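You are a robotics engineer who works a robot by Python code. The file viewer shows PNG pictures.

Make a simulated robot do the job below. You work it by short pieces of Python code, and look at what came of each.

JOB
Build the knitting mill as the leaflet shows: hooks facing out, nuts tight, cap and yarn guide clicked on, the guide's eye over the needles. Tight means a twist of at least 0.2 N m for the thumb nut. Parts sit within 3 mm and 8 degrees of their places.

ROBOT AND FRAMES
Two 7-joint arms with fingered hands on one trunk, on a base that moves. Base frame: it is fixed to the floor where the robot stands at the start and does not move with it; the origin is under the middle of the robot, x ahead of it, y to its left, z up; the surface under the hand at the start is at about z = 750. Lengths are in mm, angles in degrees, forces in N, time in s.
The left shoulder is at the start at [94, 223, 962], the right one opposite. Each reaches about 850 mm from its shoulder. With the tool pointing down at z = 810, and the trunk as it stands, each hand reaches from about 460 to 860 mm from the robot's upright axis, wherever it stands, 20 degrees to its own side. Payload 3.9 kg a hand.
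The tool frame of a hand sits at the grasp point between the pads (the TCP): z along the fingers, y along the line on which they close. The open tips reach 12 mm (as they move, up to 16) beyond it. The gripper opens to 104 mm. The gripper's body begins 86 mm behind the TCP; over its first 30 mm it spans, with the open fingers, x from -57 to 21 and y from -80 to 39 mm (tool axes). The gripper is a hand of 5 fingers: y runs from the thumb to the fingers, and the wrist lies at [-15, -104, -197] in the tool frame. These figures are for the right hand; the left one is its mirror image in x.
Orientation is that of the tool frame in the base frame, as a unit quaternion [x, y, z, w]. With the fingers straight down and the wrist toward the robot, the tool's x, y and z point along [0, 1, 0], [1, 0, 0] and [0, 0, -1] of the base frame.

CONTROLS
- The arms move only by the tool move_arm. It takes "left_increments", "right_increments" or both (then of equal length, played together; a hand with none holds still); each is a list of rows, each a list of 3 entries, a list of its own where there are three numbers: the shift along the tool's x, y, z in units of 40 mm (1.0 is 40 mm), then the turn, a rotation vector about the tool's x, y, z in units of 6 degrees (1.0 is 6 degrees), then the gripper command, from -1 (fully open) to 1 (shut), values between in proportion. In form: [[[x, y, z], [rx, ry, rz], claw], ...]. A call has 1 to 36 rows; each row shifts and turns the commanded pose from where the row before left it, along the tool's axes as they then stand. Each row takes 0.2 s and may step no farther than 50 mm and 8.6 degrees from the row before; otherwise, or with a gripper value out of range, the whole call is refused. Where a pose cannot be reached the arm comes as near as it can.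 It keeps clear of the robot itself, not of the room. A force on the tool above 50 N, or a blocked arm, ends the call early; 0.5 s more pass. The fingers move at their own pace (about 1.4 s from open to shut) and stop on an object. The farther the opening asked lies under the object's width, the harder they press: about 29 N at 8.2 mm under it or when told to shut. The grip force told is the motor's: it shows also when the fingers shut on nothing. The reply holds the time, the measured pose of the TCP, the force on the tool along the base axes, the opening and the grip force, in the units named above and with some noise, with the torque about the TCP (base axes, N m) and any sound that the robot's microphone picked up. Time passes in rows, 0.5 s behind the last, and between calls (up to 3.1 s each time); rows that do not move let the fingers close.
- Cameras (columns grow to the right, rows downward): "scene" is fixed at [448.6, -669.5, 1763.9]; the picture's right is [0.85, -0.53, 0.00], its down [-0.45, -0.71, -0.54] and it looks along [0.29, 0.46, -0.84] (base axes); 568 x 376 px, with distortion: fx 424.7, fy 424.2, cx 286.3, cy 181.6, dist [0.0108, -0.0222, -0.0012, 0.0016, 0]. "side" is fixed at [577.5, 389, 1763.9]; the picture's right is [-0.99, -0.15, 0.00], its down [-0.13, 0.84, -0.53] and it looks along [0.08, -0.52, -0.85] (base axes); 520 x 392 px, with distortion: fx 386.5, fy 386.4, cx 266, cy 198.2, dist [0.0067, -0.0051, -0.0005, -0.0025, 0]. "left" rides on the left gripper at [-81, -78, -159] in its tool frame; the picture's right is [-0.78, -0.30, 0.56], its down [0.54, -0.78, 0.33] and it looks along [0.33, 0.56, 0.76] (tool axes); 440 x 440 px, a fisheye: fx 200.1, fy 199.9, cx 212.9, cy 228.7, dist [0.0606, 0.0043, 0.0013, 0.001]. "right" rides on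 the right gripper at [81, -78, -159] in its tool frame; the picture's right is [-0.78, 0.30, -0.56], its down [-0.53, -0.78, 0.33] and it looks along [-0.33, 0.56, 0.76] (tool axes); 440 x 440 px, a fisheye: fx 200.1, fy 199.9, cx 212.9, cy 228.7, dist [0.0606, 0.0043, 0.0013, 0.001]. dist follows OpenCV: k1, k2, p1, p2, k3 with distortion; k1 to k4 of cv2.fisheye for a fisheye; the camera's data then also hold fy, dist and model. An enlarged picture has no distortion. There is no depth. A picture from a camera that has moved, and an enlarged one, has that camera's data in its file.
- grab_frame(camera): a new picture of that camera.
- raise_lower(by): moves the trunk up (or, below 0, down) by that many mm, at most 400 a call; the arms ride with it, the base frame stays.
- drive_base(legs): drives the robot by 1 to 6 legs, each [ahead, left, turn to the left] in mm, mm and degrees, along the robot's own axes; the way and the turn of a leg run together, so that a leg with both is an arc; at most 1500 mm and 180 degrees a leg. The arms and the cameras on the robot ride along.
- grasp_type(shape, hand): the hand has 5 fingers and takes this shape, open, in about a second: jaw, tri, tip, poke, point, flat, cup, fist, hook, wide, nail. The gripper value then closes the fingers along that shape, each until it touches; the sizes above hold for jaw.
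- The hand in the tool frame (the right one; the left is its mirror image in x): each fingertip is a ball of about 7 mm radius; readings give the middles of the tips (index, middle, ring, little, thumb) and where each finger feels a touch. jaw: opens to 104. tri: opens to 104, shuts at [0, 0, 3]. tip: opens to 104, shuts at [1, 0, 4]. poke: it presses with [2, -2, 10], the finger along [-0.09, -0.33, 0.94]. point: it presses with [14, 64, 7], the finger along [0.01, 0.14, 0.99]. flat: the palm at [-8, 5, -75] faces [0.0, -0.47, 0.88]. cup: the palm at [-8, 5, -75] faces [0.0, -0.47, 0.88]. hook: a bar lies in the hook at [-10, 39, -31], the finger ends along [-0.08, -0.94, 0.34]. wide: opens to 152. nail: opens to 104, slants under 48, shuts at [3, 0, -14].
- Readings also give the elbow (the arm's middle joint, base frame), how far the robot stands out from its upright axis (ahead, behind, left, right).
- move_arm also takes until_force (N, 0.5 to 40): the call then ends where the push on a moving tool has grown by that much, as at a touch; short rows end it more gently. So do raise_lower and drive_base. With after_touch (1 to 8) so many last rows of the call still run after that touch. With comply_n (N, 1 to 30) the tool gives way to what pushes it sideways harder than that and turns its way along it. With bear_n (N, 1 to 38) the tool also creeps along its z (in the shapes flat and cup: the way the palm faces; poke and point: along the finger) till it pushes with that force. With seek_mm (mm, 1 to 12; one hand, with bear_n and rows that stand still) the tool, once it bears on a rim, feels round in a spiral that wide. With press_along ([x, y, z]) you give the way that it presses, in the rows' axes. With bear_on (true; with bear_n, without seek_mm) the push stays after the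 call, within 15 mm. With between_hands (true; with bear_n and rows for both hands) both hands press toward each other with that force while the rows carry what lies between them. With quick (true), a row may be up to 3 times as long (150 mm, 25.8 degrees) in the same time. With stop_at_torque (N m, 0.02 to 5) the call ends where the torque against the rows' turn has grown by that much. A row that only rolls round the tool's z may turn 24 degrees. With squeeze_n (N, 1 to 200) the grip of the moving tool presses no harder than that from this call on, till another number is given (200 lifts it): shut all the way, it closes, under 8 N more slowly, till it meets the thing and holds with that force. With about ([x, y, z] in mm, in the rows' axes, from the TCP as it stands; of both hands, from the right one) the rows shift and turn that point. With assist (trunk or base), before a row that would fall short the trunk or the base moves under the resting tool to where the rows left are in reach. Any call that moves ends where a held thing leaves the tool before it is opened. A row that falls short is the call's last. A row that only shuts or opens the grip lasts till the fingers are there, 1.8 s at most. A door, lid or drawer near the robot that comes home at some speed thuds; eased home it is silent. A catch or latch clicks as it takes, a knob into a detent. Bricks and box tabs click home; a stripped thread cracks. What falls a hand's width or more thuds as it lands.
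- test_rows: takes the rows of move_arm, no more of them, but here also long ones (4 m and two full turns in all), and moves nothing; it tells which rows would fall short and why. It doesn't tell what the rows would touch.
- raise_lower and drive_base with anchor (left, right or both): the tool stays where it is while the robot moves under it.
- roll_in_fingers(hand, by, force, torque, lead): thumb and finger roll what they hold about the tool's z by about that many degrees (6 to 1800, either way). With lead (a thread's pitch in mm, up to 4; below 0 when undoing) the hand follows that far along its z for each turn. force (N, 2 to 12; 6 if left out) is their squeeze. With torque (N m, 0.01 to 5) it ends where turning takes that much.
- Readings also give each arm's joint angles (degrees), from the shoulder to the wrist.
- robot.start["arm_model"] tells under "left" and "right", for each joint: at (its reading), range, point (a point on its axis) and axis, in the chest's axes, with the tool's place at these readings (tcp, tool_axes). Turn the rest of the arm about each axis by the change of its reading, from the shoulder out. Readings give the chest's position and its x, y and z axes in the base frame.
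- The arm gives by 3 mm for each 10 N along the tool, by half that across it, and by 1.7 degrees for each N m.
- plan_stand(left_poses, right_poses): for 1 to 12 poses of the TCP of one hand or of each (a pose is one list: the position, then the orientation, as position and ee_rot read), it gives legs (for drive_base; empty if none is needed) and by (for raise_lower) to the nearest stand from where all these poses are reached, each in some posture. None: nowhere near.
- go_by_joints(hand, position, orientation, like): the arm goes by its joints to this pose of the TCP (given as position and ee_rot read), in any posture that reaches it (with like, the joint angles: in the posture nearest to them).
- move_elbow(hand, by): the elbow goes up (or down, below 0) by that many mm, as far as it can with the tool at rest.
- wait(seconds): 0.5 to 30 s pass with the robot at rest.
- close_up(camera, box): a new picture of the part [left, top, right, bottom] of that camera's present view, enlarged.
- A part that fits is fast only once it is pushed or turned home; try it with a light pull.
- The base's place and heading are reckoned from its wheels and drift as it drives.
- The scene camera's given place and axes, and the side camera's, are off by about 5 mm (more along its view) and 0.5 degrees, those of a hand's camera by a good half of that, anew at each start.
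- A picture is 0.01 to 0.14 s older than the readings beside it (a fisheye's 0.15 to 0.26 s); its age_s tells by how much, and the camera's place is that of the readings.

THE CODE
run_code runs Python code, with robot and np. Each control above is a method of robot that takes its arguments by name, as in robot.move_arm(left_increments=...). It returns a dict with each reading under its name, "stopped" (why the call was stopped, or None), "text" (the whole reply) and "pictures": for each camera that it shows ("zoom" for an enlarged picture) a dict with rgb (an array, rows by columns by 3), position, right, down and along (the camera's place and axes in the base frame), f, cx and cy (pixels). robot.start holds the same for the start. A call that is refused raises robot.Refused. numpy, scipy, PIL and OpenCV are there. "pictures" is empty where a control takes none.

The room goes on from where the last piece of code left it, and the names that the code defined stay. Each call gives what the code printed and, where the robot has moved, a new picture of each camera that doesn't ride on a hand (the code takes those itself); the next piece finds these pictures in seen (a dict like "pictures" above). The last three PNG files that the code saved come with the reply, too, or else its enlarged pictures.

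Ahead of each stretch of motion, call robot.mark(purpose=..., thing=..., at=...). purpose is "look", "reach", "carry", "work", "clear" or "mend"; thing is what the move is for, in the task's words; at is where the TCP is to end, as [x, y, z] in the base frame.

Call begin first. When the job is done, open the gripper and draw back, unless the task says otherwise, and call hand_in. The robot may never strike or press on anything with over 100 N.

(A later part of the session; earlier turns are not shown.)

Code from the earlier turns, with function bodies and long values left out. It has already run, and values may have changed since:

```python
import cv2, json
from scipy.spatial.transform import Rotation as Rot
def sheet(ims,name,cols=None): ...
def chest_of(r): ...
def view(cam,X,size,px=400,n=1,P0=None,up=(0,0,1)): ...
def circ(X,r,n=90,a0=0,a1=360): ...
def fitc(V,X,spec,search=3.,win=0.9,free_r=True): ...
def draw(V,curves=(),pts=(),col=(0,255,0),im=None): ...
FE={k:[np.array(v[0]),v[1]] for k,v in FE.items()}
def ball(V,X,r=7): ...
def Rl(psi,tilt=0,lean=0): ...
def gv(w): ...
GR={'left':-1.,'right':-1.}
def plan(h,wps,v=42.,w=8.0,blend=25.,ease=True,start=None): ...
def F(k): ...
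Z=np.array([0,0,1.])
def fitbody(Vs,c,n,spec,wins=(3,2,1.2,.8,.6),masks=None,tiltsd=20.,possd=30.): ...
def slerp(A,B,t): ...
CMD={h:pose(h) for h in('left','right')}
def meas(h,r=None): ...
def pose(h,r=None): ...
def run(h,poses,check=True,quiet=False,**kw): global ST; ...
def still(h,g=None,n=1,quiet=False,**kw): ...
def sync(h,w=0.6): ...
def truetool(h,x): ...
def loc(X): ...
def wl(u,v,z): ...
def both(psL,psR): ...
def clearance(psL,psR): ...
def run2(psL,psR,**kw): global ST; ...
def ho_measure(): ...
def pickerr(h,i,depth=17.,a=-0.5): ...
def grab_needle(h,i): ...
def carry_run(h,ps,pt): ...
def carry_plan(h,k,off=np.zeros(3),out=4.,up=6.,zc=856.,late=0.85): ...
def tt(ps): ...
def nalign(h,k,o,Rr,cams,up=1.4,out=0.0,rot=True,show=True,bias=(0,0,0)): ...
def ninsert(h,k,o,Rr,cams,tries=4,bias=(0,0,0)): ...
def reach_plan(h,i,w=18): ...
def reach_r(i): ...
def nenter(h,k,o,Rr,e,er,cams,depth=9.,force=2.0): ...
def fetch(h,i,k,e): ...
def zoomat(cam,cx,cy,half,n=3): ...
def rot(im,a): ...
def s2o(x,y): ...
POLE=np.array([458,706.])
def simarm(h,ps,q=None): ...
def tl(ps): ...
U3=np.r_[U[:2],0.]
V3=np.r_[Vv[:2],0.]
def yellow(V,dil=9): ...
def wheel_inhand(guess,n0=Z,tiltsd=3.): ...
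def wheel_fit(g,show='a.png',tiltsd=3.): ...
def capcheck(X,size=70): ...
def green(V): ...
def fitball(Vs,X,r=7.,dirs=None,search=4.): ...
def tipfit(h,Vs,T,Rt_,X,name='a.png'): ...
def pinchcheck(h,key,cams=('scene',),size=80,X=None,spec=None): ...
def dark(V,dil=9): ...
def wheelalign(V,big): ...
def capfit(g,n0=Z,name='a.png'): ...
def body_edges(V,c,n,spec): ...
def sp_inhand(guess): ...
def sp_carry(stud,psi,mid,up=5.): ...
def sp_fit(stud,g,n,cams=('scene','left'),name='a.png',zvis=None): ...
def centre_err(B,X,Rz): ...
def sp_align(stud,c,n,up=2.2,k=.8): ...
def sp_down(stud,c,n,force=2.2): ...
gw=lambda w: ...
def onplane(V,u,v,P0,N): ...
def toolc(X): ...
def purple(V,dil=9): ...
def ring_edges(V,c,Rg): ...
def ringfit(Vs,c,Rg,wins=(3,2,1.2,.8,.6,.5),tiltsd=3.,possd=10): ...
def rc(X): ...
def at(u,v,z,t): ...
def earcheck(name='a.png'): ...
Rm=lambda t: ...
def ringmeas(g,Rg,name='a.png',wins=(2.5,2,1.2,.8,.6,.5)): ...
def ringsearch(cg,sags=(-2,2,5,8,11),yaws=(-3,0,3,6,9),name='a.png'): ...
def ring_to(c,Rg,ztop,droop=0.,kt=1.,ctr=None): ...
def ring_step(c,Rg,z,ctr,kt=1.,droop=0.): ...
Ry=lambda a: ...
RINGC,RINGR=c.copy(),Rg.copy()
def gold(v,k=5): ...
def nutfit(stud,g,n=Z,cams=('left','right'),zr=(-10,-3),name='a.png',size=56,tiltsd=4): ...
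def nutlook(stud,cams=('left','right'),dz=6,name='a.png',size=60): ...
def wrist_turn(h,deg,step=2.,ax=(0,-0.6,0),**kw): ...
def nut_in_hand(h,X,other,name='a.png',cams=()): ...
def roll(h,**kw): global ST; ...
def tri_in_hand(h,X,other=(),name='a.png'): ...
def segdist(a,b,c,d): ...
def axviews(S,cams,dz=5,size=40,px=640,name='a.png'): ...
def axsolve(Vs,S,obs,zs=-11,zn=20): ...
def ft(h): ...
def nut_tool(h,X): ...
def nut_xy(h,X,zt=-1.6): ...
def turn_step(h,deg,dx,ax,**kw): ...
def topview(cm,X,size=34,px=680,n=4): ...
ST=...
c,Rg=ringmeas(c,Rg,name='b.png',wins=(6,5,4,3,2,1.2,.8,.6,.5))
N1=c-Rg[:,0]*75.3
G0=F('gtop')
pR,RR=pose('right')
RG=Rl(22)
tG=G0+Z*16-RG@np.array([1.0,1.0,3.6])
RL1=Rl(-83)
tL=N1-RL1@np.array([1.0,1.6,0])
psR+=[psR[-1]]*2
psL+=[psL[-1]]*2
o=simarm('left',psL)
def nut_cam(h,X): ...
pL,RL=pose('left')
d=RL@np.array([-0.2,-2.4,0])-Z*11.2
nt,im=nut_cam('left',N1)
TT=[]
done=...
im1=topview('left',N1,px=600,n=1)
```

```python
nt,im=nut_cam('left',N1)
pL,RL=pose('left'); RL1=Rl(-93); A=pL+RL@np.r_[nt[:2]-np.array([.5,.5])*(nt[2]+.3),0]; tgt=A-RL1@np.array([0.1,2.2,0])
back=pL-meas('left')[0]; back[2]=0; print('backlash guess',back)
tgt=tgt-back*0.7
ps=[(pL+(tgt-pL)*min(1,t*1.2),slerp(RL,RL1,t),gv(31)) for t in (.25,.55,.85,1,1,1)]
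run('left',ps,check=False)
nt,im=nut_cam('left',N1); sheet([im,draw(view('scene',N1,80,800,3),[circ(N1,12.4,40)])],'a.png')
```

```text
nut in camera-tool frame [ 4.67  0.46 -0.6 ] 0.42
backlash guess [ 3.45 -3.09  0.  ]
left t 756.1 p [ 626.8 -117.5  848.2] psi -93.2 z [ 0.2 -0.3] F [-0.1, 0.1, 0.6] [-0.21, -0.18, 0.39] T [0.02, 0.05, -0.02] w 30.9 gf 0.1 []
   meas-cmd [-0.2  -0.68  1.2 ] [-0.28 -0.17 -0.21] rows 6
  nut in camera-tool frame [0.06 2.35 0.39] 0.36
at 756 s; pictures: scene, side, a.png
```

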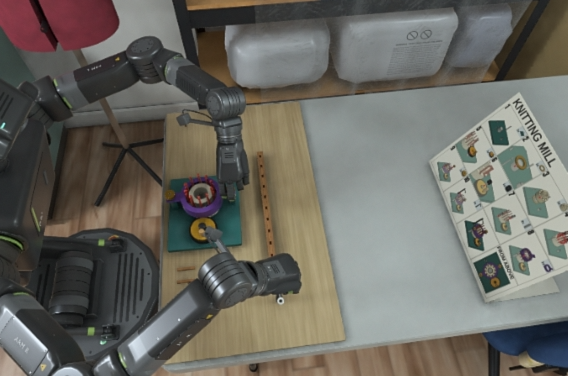

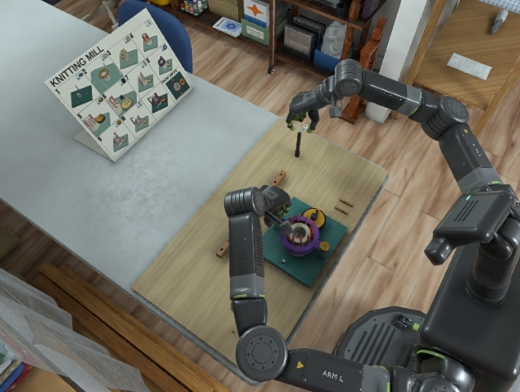

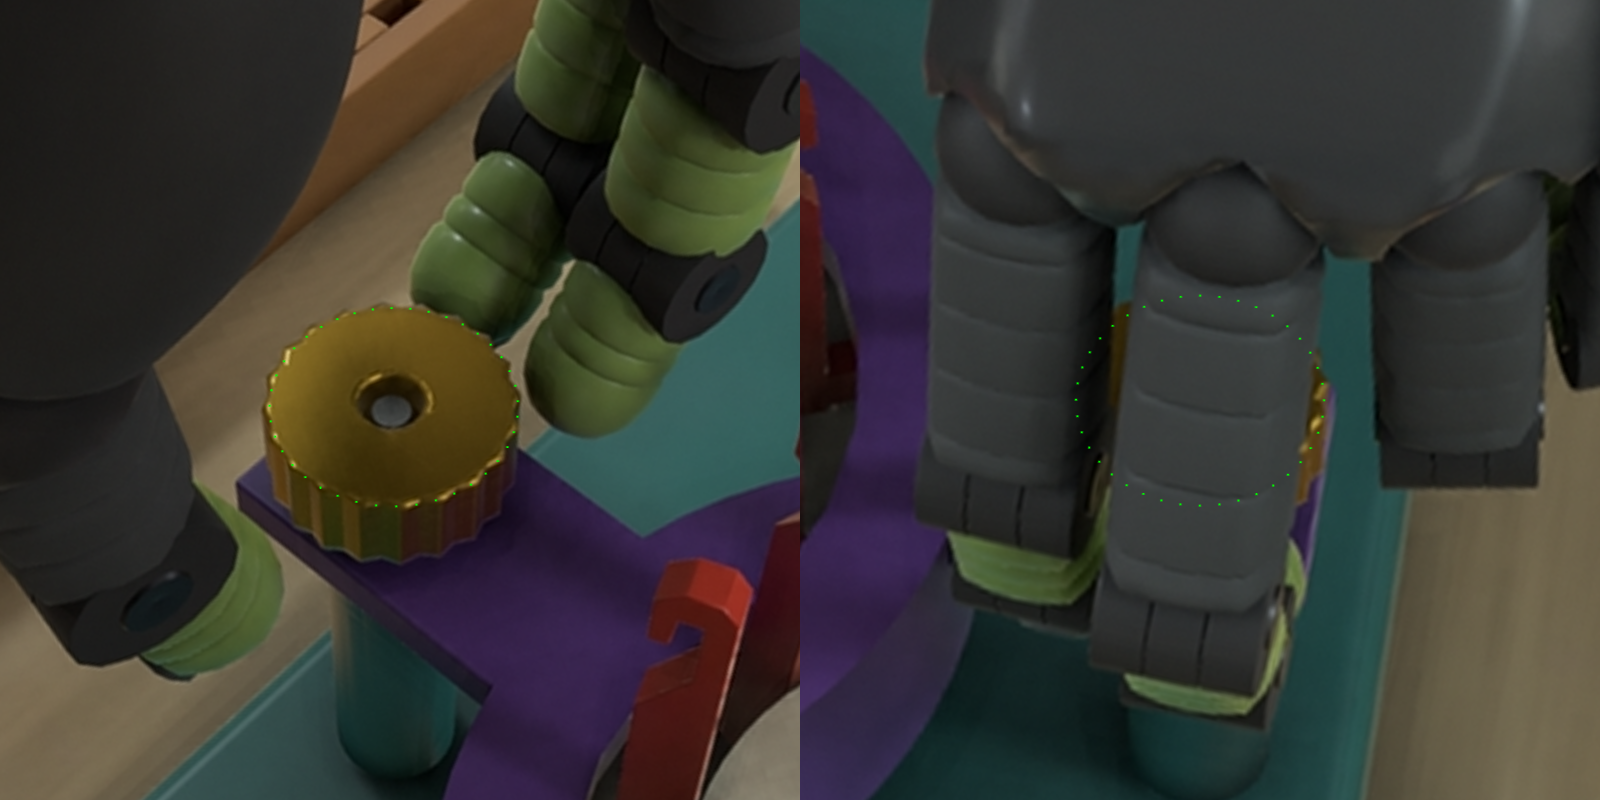

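```python
still('left',1.0,1,squeeze_n=29,quiet=True); still('left',1.0,1,quiet=True); print('closed F',ft('left'),'T',ST['left_wrist_torque'][2],[ST['left_fingertips'][i] for i in(0,1,4)])
done=False; TT=[0.]; tot=0
if np.linalg.norm(ft('left')[:2])<5:
    while tot<33:
        dg=7.2 if TT[-1]<0.17 else 3.6; tot+=dg
        turn_step('left',dg,0.,(0.3,1.5,0)); T_=ST['left_wrist_torque'][2]; TT.append(T_)
        print(round(tot),'t',ST['time'],'F',ft('left'),'T',T_,[ST['left_fingertips'][i] for i in(0,1,4)],ST['stopped'])
        if np.linalg.norm(ft('left')[:2])>7: print('side load'); break
        if T_>=0.31 or (len(TT)>=3 and min(TT[-2:])>=0.25 and sum(TT[-2:])>=0.54): done=True; break
still('left',gv(32),1)
sheet([topview('left',N1,px=600)],'a.png',1); print(done)
```

```text
closed F [-2.88 -0.73  0.18] T -0.06 [[-7.9, 18.2, 3.1], [10.4, 19.6, 3.5], [-0.9, -13.5, 2.1]]
7 t 759.3 F [-5.09 -1.68 -0.8 ] T -0.04 [[-8.7, 16.5, 3.1], [11.0, 19.2, 3.6], [-2.6, -11.7, 1.5]] None
14 t 760.7 F [-2.9  -0.08  1.19] T 0.15 [[-8.7, 16.5, 3.1], [9.8, 18.4, 4.7], [-3.2, -12.2, 2.2]] None
22 t 761.8 F [-6.45 -2.21  0.12] T 0.25 [[-7.4, 16.4, 2.5], [9.8, 18.4, 4.7], [-3.2, -12.2, 2.2]] None
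25 t 762.4 F [-5.3  -2.47 -0.32] T 0.26 [[-7.4, 16.4, 2.5], [9.8, 18.4, 4.7], [-3.2, -12.2, 2.2]] None
29 t 763.0 F [-6.09  0.93 -0.17] T 0.3 [[-7.4, 16.4, 2.5], [9.8, 18.4, 4.7], [-3.2, -12.2, 2.2]] None
left t 765.4 p [ 628.1 -114.5  846.8] psi -120.5 z [-0.5  0.1] F [-0.8, 0.3, -0.1] [-0.74, 0.4, 0.08] T [-0.02, 0.01, -0.01] w 35.1 gf 0.0 []
   meas-cmd [ 0.45  2.71 -0.2 ] [0.12 0.46 1.32] rows 1
True
at 765 s; pictures: scene, side, a.png
```

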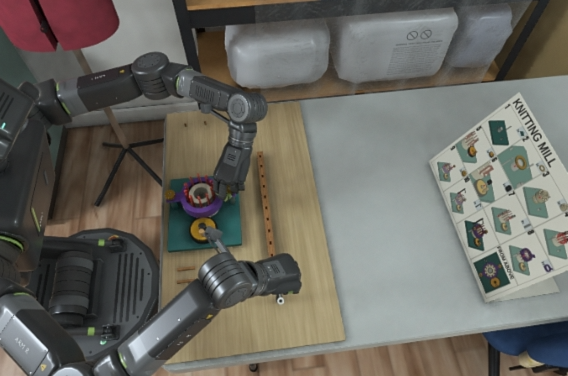

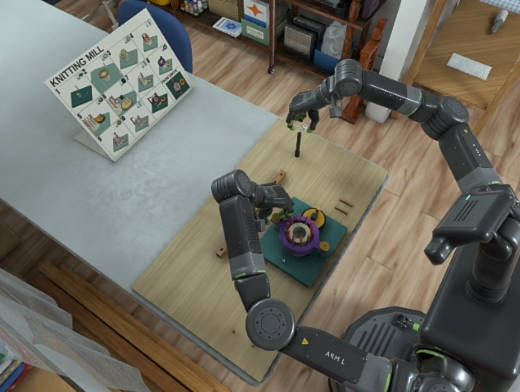

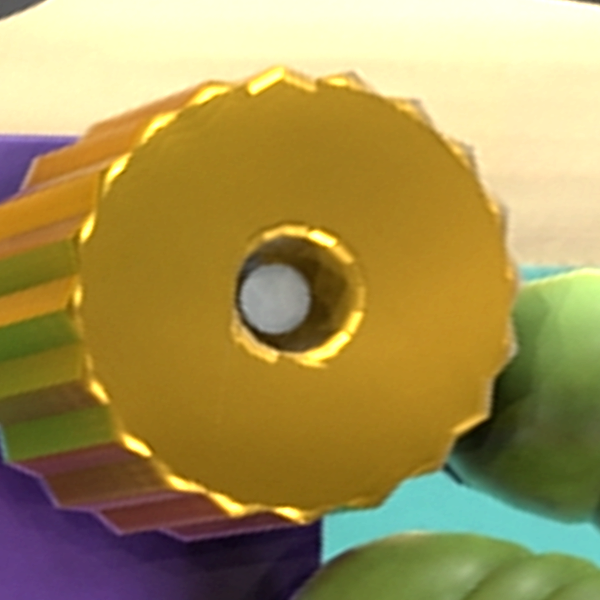

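```python
GS=[(5.9,-1,'far'),(5.9,(-85,-8),'side'),(8,(-109,-94),'side'),(8,-110.5,'near')]
EYE=[(7,0,'far'),(3.7,0,'near')]
Vs=[view('side',G0-Z*45,170,900,3),view('right',G0-Z*30,190,900,3),view('scene',G0-Z*45,170,900,3)]
pm,Rm_=meas('right'); T=pm+np.array(ST['right_fingertips'])@Rm_.T
sheet([draw(v,[body_edges(v,G0,Z,GS)[0][::3],circ(F('eye'),7,16),ball(v,T[0],7),ball(v,T[4],8)])[:,130:770] for v in Vs],'b.png',3)
B=pinchcheck('right','gtop',cams=('side',),size=90,X=F('eye'),spec=EYE)
Rz=Rl(22); print([Rz.T@(b-G0) for b in B])
```

```text
cam shift [ 0.87 -2.12  0.  ] 0.31
  tip 0 [ 29.6   36.31 -15.61] vs model [0.41 0.34 1.62] 0.036
  tip 4 [ 27.93 -14.86 -15.75] vs model [-1.16  0.67  2.29] 0.043
[array([ -2.15,  23.46, -13.17]), array([ -3.86, -27.71, -13.32])]
at 765 s; pictures: b.png, a.png
```

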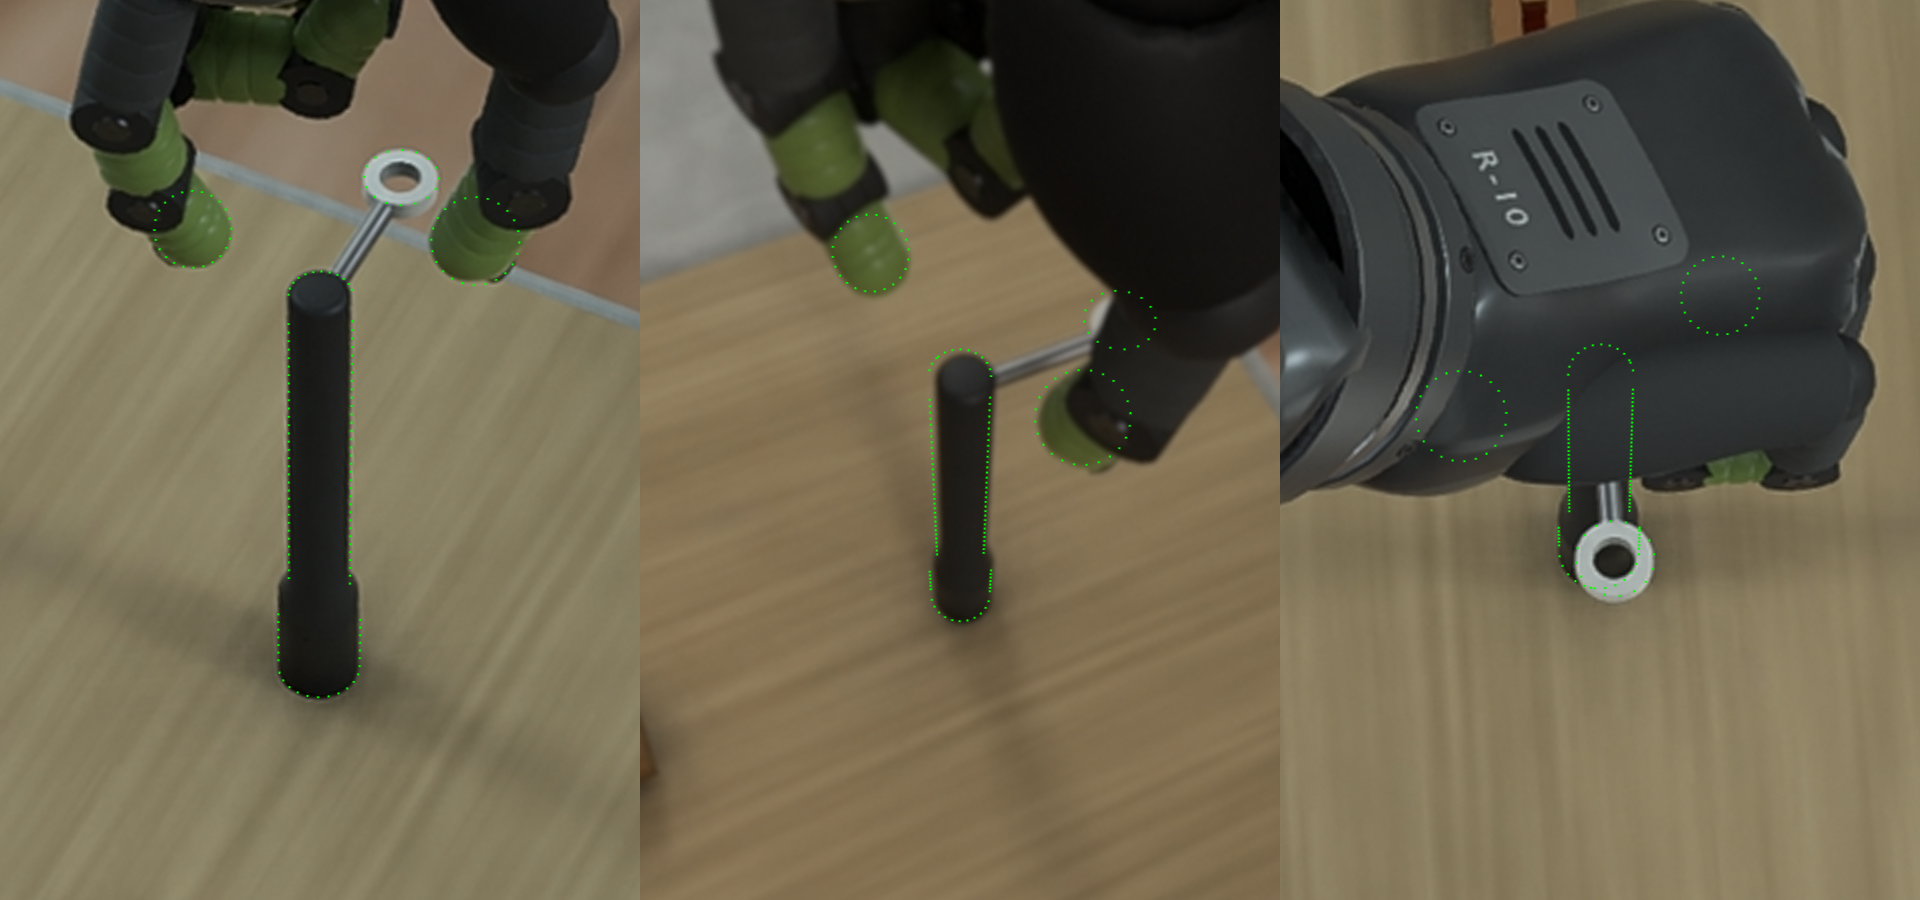

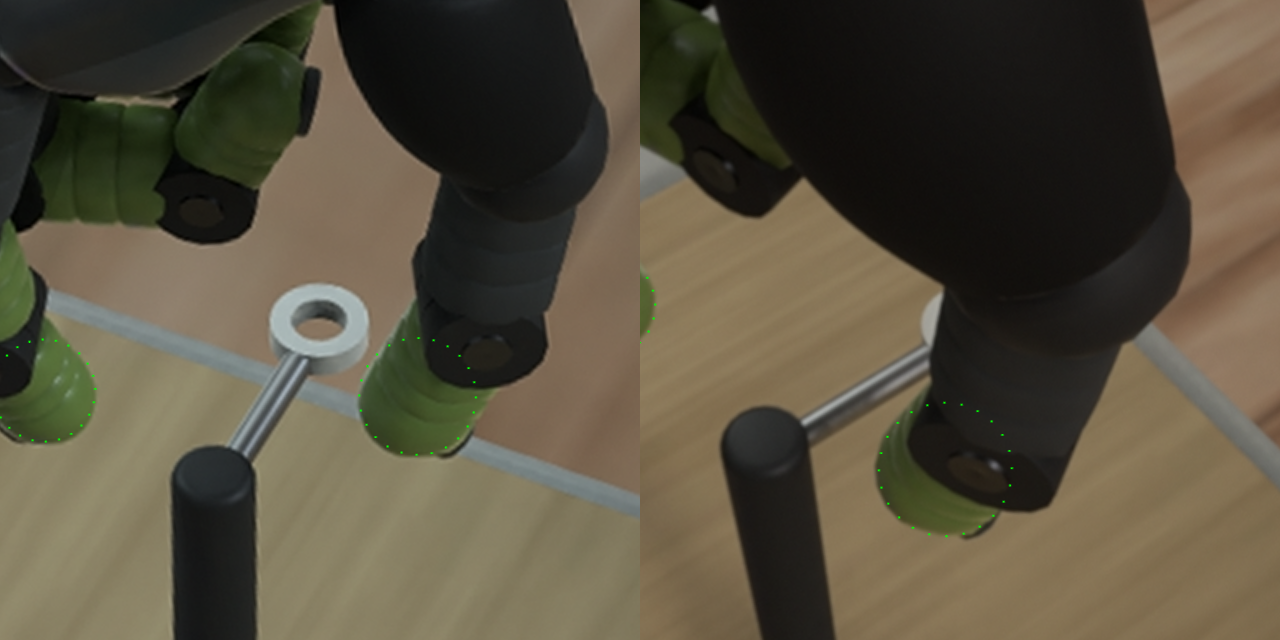

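```python
def guide_pinch(name='a.png',dz=-10):
    V=view('right',G0-Z*30,190,900,3); c_,n_,q=fitbody([V],G0,Z,GS[:2],wins=(3,2,1.2,.8,.6),tiltsd=.001,possd=3); d=c_-G0; print('  hand cam shift',d,round(q,2))
    W=view('right',G0+Z*dz,90,700,3); W=dict(W); W['position']=W['position']-d
    Sv=view('side',G0+Z*dz,90,700,3); c2,n2,q2=fitbody([Sv],G0,Z,[(5.9,-1,'far'),(5.9,(-50,-8),'side')],wins=(1.2,.8,.6),tiltsd=.001,possd=.7); print('  side shift',c2-G0,round(q2,2)); Sv=dict(Sv); Sv['position']=Sv['position']-(c2-G0)
    pt_,Rt_=truetool('right',np.zeros(6)); T=pt_-d+np.array(ST['right_fingertips'])@Rt_.T
    B=tipfit('right',[Sv,W],T,Rt_,G0,name); a,b=[Rt_.T@(t-G0) for t in B]; e=np.array([(a[0]+b[0])/2,(a[1]-7+b[1]+8)/2-.4,(a[2]+b[2])/2]); print('  err',e); return e
e=guide_pinch(dz=5)
```

```text
hand cam shift [-0.25 -0.96 -2.55] 0.35
  side shift [ 0.01  0.   -0.03] 0.76
  tip 0 [  0.2   23.16 -15.81] vs model [-0.27  0.81  1.54] 0.049
  tip 4 [ -0.43 -28.33 -16.75] vs model [-0.79  0.83  1.41] 0.048
  err [ -0.07  -2.39 -16.3 ]
at 765 s; pictures: a.png
```

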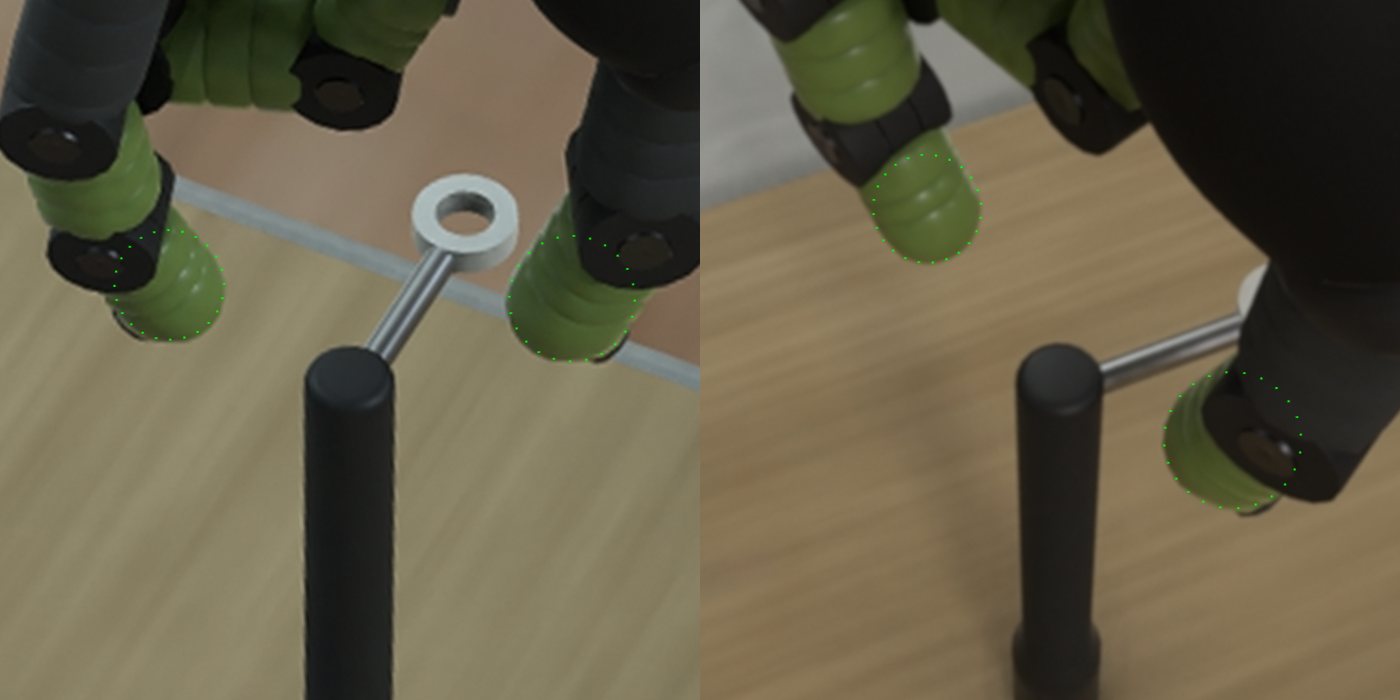

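```python
sync('left',.7); pL,RL=pose('left'); pR,RR=pose('right'); ch=chest_of(ST)
d=RR@np.array([0.1,2.4,0])-Z*31
robot.mark(purpose='reach',thing='yarn guide',at=[float(x) for x in pR+d])
psR=[(pR+d*np.array([min(1,2.5*t),min(1,2.5*t),t]),RR,gv(34-7*min(1,1.5*t))) for t in (.06,.18,.34,.52,.7,.85,.95,1)]
psL=[(pL+Z*z,RL,gv(35)) for z in (5,15)]
psL+=plan('left',[(pL+Z*52+V3*8+U3*4,Rl(-114),gv(45)),(wl(630,260,900),Rl(-62),gv(80))],v=32,start=(psL[-1][0],RL))
o=simarm('left',psL); print(len(psL),np.round([np.linalg.norm(e[2][:2]-POLE[:2]) for e in o]),clearance(*both(psL,psR)).min())
run2(psL,psR)
e=guide_pinch(dz=-10)
```

```text
12 [525. 526. 520. 503. 473. 444. 419. 393. 370. 348. 330. 318.] 166.0
left t 769.0 p [775.1  96.1 899.7] psi -62.8 z [0.5 0.1] F [0.3, -0.9, 0.1]  T [-0.01, 0.0, -0.01] w 77.3 gf 0.1 []
right t 769.0 p [ 594.5 -405.8  860.5] psi 22.1 z [0.2 0.1] F [0.0, 0.5, -0.3]  T [0.01, -0.01, 0.02] w 25.5 gf 0.0 []
  hand cam shift [ 0.69 -1.41 -2.11] 0.29
  side shift [ 0.06 -0.04  0.01] 0.72
  tip 0 [ 2.12 20.8  14.03] vs model [0.27 1.46 0.1 ] 0.049
  tip 4 [  1.7  -21.75  13.  ] vs model [ 0.15 -0.98 -0.18] 0.047
  err [ 1.85 -0.46 13.52]
at 769 s; pictures: scene, side, a.png
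```

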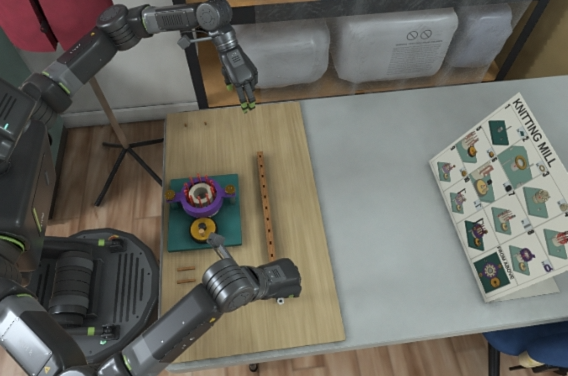

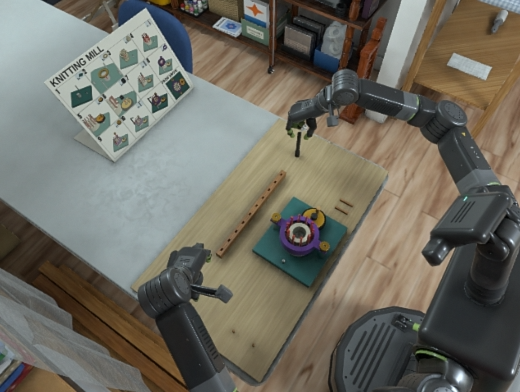

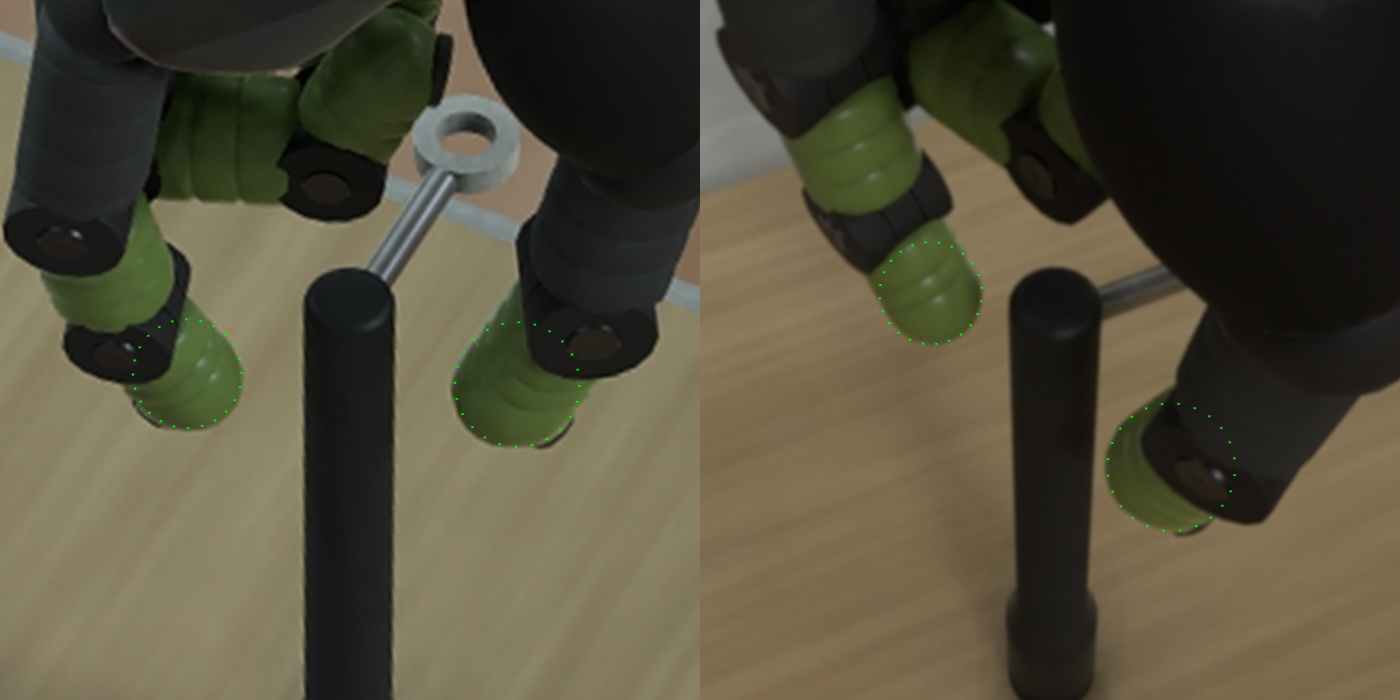

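```python
pR,RR=pose('right'); d=RR@np.array([-1.6,0.3,2.])
run('right',[(pR+d*.7,RR,gv(23))]+[(pR+d,RR,gv(21))]*3,check=False)
e=guide_pinch(dz=-10)
```

```text
right t 770.6 p [ 595.4 -408.1  858.3] psi 22.1 z [0.2 0.1] F [-1.1, 0.2, -0.3]  T [0.01, -0.02, -0.01] w 17.8 gf 0.0 ['stopped in row 3 (right hand): the held thing left the tool; the commanded pose is now the measured one']
   meas-cmd [0. 0. 0.] [0. 0. 0.] rows 4
  hand cam shift [ 0.49 -1.58 -0.01] 0.41
  side shift [-0.42  0.1  -0.12] 0.73
  tip 0 [-0.22 18.81 15.69] vs model [ 1.39  0.27 -1.58] 0.046
  tip 4 [ -0.2  -16.86  14.47] vs model [ 1.92 -0.59 -1.59] 0.04
  err [-0.25  0.99 15.08]
at 771 s; pictures: scene, side, a.png
```

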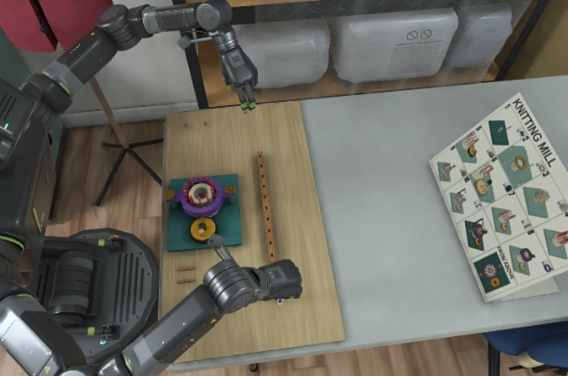

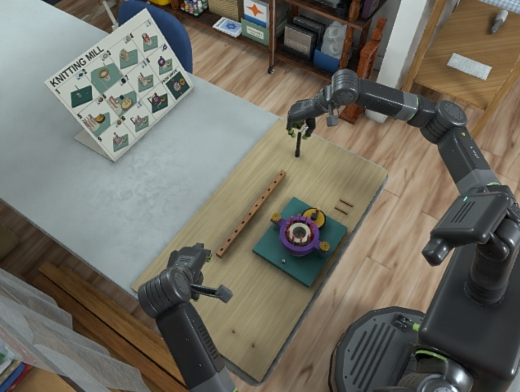

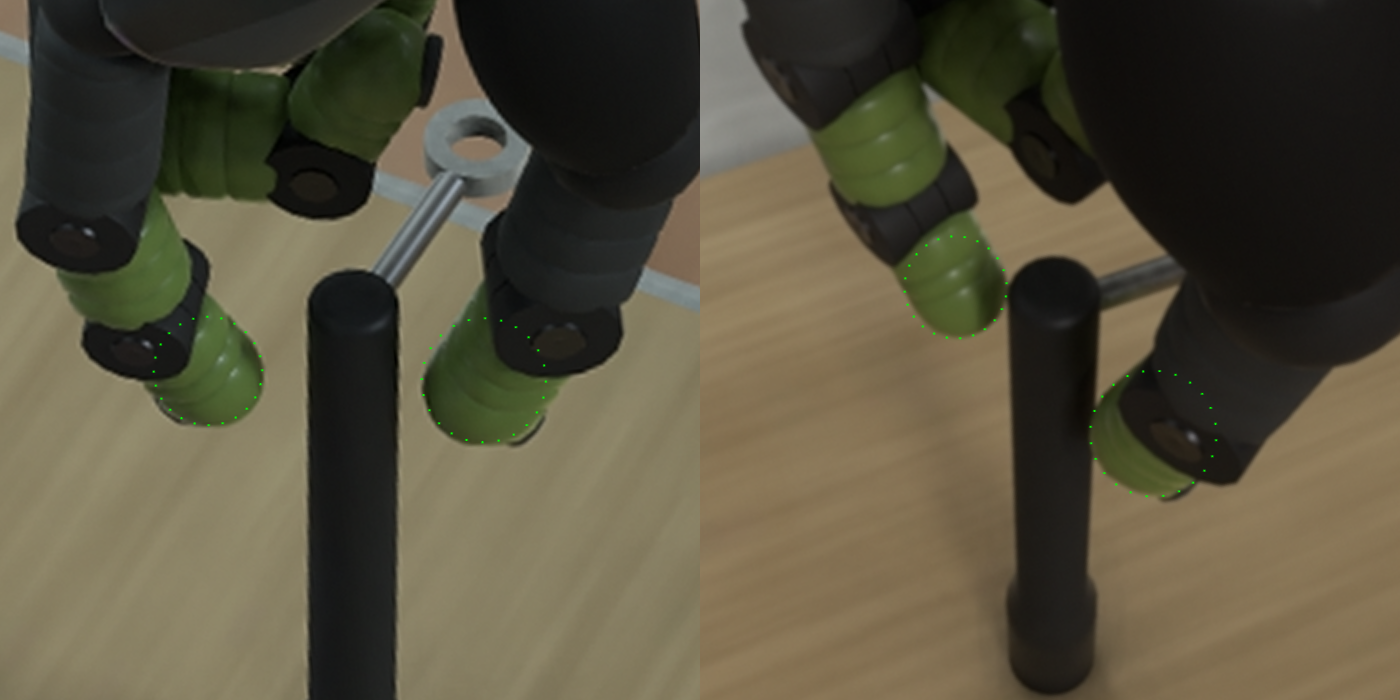

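```python
still('right',1.0,1,squeeze_n=6.5); still('right',1.0,2); print(ST['right_fingertips'])
def gfit(g,n=Z,cams=('side','right'),name='a.png',size=170,spec=None,shifts=None,tiltsd=4):
    spec=GS if spec is None else spec; Vs=[]
    for cm in cams:
        v=view(cm,g-n*50,size*(1.15 if cm in('left','right') else 1),900,3)
        if shifts and cm in shifts: v=dict(v); v['position']=v['position']-shifts[cm]
        Vs.append(v)
    Ms=[cv2.dilate((green(v)>.09).astype(np.uint8),np.ones((9,9),np.uint8))==0 for v in Vs]
    c_,n_,q=fitbody(Vs,g,n,spec,wins=(3,2,1.2,.8,.6),masks=Ms,tiltsd=tiltsd,possd=5)
    print('  top',loc(c_),'tilt',np.degrees([n_@U3,n_@V3]),round(q,2))
    sheet([draw(v,[body_edges(v,c_,n_,spec)[0][::3]])[:,150:750] for v in Vs],name); return c_,n_
GS2=[(5.9,-1,'far'),(5.9,(-85,-26),'side'),(8,(-109,-94),'side'),(8,-110.5,'near')]
gc,gn=gfit(G0,cams=('side','right'),spec=GS2,shifts={'right':np.array([.5,-1.5,0])})
# pin and hub as they stand now
v=view('side',F('pin'),40,600,4); PINX,sp,q=fitc(v,F('pin')+U3*3,[(4,-1.5,'far'),(2.3,0,'all')],search=3,free_r=False); print('pin side',loc(PINX)-loc(F('pin')),q)
c,Rg=ringmeas(c,Rg,name='b.png'); pr=c-Rg[:,1]*np.sign(Rg[:,1]@-V3)*74.3; print('pin from ring',loc(pr)-loc(F('pin')), loc(F('pin'))-loc(RINGC))
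```

```text
right t 772.0 p [ 595.4 -408.1  858.3] psi 22.1 z [0.2 0.1] F [-0.4, -0.1, 0.3] [0.19, 0.07, -0.08] T [-0.03, 0.0, -0.01] w 8.1 gf 6.6 ['right_touch: [[1.5, 5.8, 3.1], -, -, -, [1.0, -5.8, 3.6]]']
   meas-cmd [0. 0. 0.] [0. 0. 0.] rows 1
right t 772.5 p [ 595.3 -408.2  858.3] psi 22.1 z [0.2 0.1] F [0.0, 0.2, 0.4] [0.32, 0.04, -0.02] T [0.02, 0.0, 0.01] w 8.1 gf 6.7 ['right_touch: [[1.0, 5.6, 3.4], -, -, -, [1.0, -6.6, 2.5]]']
   meas-cmd [-0.1 -0.1  0. ] [0. 0. 0.] rows 2
[[0.6, 9.9, 4.4], [-8.5, -3.2, -57.7], [-24.9, -6.0, -63.3], [-35.1, -5.9, -69.3], [-0.2, -12.0, 2.8]]
  top [ 679.6  -273.35  871.74] tilt [0.89 0.22] 0.43
pin side [3.93 0.02 0.  ] 0.30028997025286464
  centre [  1.92  -0.87 -11.05] z 834.3 rot(u,v,z) [ 0.01 -0.13 -1.05] h1 [  1.9   -2.25 -15.87] h2 [  1.95   0.52 -16.23] 318 [312, 323]
pin from ring [ 3.76 -1.47 40.17] [ -0.7   75.15 -40.12]
at 773 s; pictures: scene, side, a.png, b.png
```

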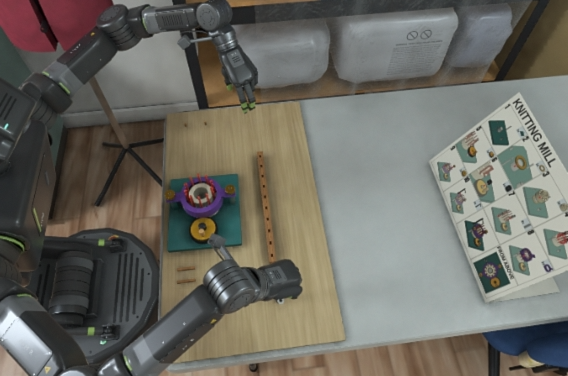

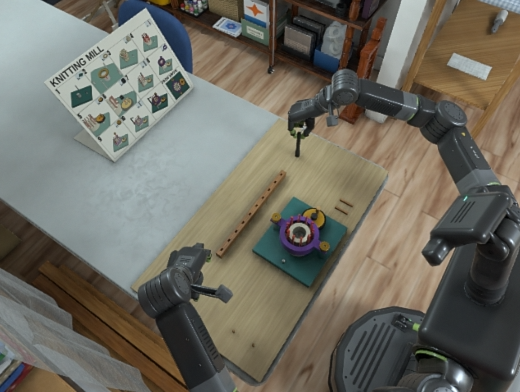

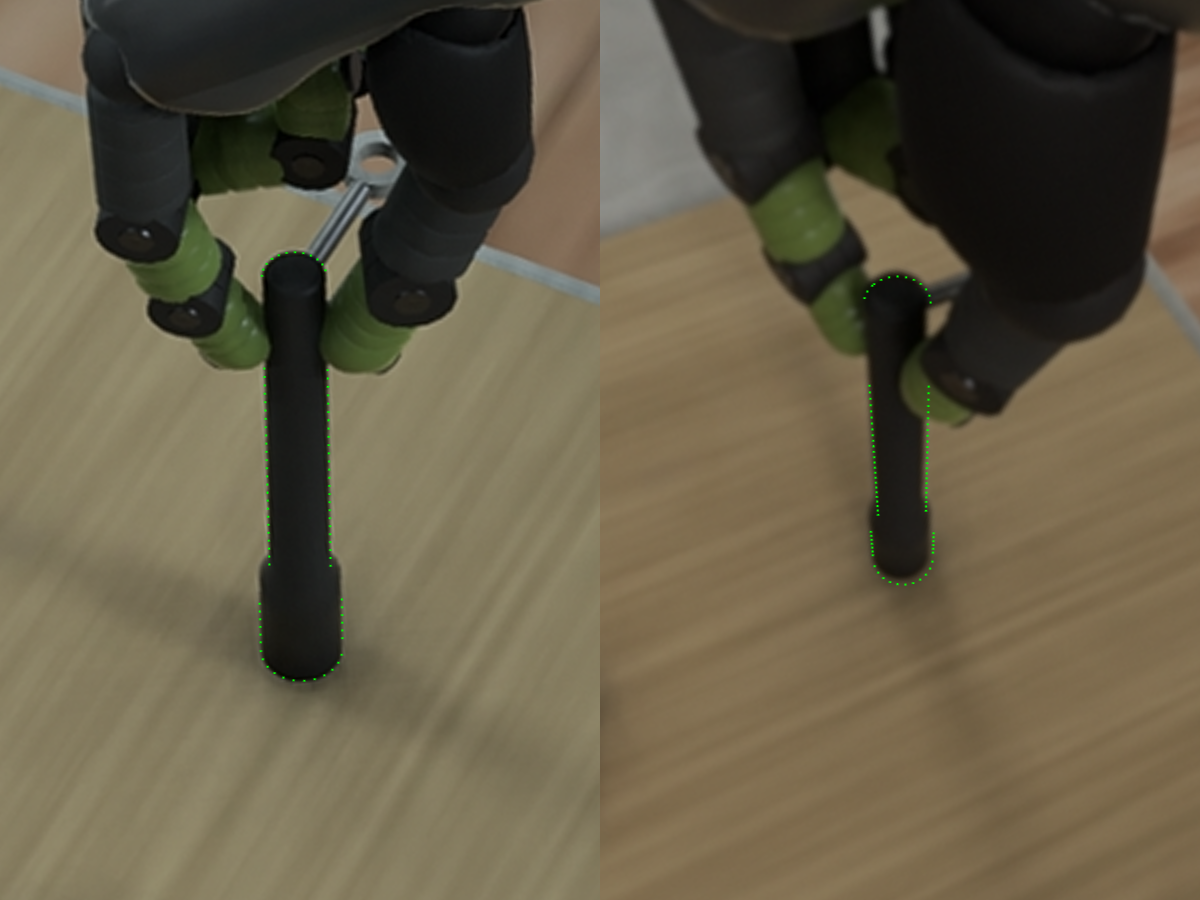

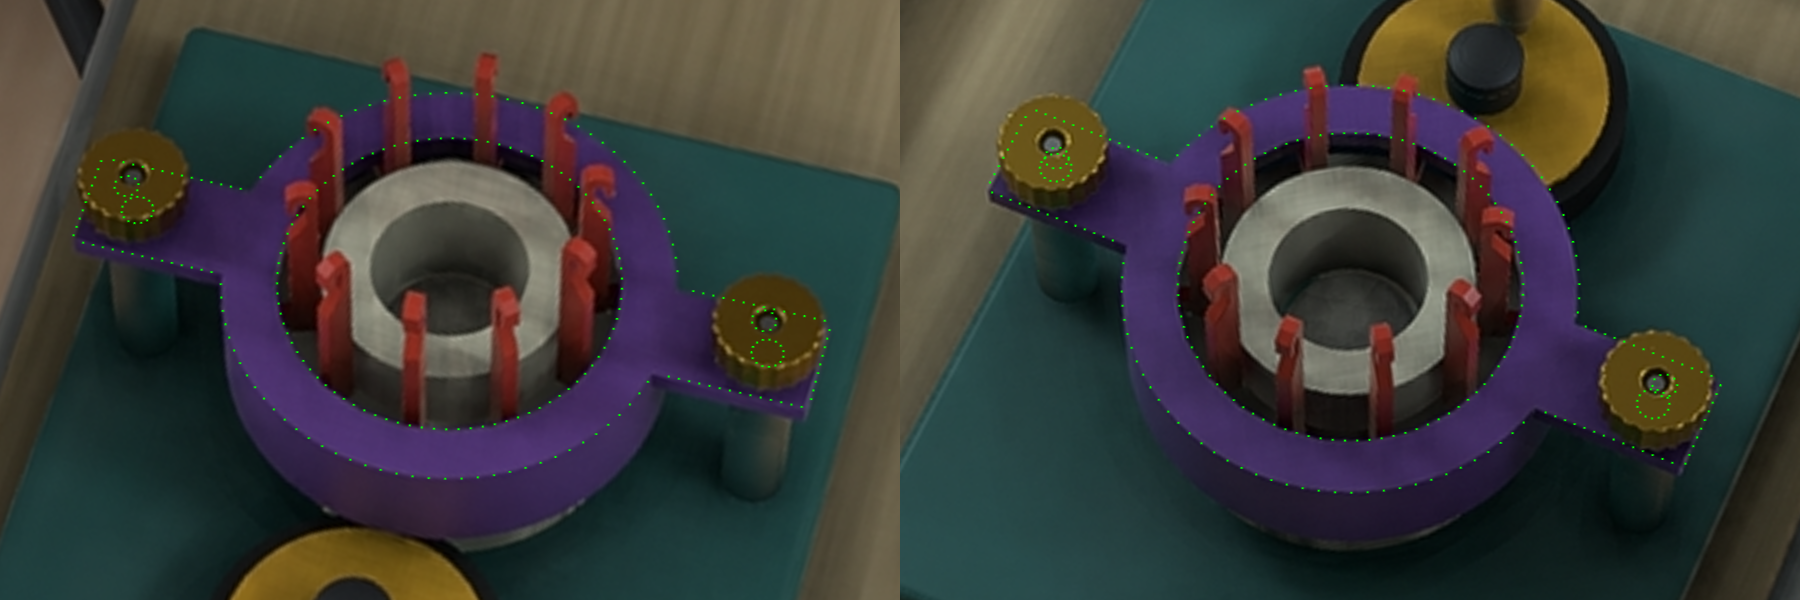

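```python
FE['pin'][0]=F('pin')+U3*3.85-V3*.3; PN=F('pin'); HUB=np.r_[c[:2],834.2]
pR,RR=pose('right'); dR=Rot.from_rotvec(Z*np.radians(1.0)).as_matrix()@Rot.from_rotvec(np.cross(gn,Z)*.9).as_matrix()
gb=gc-gn*111; Rp=dR@RR; tP=PN+Z*8+dR@(pR-gb); print(loc(tP))
robot.mark(purpose='carry',thing='yarn guide',at=[float(x) for x in tP])
ps0=[(pR+Z*d,RR,1.) for d in (3,9,18)]
ps=ps0+plan('right',[(pR+Z*62+V3*15,RR,None),(wl(652,-20,925),Rp,None),(wl(605,78,922),Rp,None),(tP+Z*12+U3*8,Rp,None),(tP,Rp,None)],v=26,blend=45,start=(ps0[-1][0],RR))
ps+=[ps[-1]]*2
cl=clearance(*both([(*pose('left'),0)],ps)); print(len(ps),cl.min())
print(np.round([np.linalg.norm((p-N1)[:2]) for p,_,_ in ps]).min(),np.round([np.linalg.norm((p-HUB)[:2]) for p,_,_ in ps]).min(), [round(p[2]-97) for p,_,_ in ps])
if cl.min()>40: run('right',ps)
gc=PN+Z*119; gn=Z.copy()
Vs=[view(cm,PN+Z*45,190,900,3) for cm in('side','right','left')]
sheet([draw(v,[body_edges(v,gc,gn,GS2)[0][::3],circ(PN-Z*1.5,4,12)])[:,150:750] for v in Vs],'a.png',3)
```

```text
[512.58  72.97 899.68]
26 113.0
52.0 73.0 [764, 770, 779, 787, 807, 822, 824, 824, 825, 825, 826, 826, 827, 827, 828, 827, 827, 826, 825, 823, 820, 816, 808, 803, 803, 803]
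right t 778.5 p [590.2 -21.8 899.4] psi 23.1 z [ 1.1 -0.1] F [-0.2, 0.8, -1.2] [-0.12, -0.17, -0.23] T [0.0, 0.02, 0.01] w 8.5 gf 6.8 ['right_touch: [[1.2, 6.4, 4.3], -, -, -, [1.0, -6.1, 3.0]]']
   meas-cmd [ 0.09  0.52 -0.28] [-0.04  0.   -0.03] rows 26
at 779 s; pictures: scene, side, a.png
```

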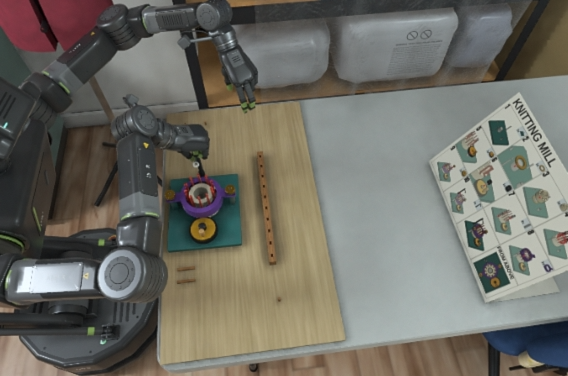

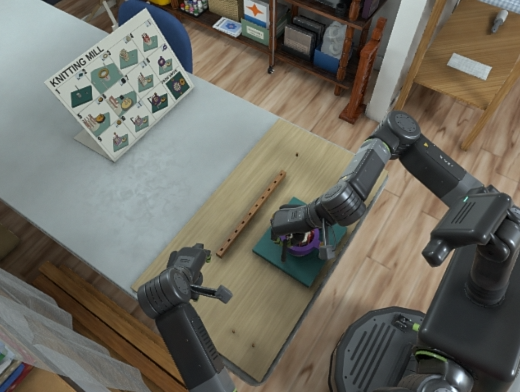

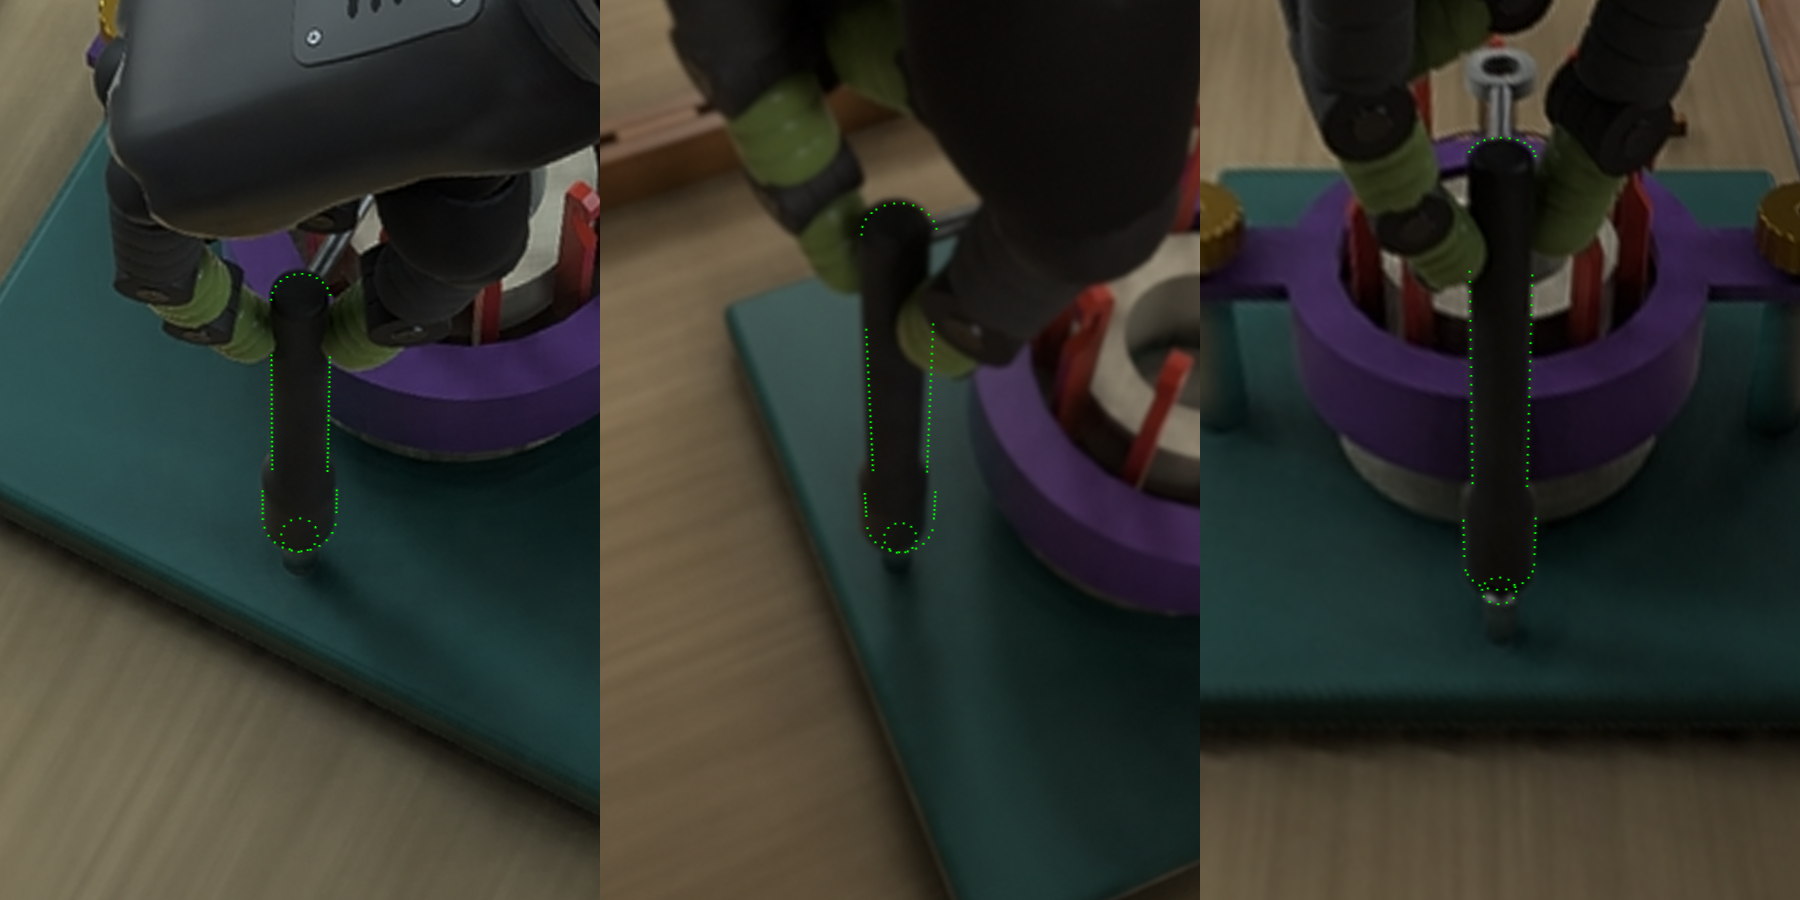

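```python
def sockviews(dz=2,size=44):
    Vs=[view(cm,PN+Z*dz,size,640,5) for cm in('side','right','left')]; ims=[]
    for v in Vs:
        a=cv2.GaussianBlur(v['rgb'].astype(np.float32),(0,0),1.5); lo,hi=np.percentile(a,1),np.percentile(a,99.5); im=np.clip((a-lo*.7)/(hi-lo*.7),0,1)**.75*255; im=im.astype(np.uint8)
        for x in range(0,640,40): im[:8,x]=255; im[-8:,x]=255
        ims.append(im)
    sheet(ims,'a.png',3); return Vs
Vs=sockviews()
```

```text
at 779 s; pictures: a.png
```

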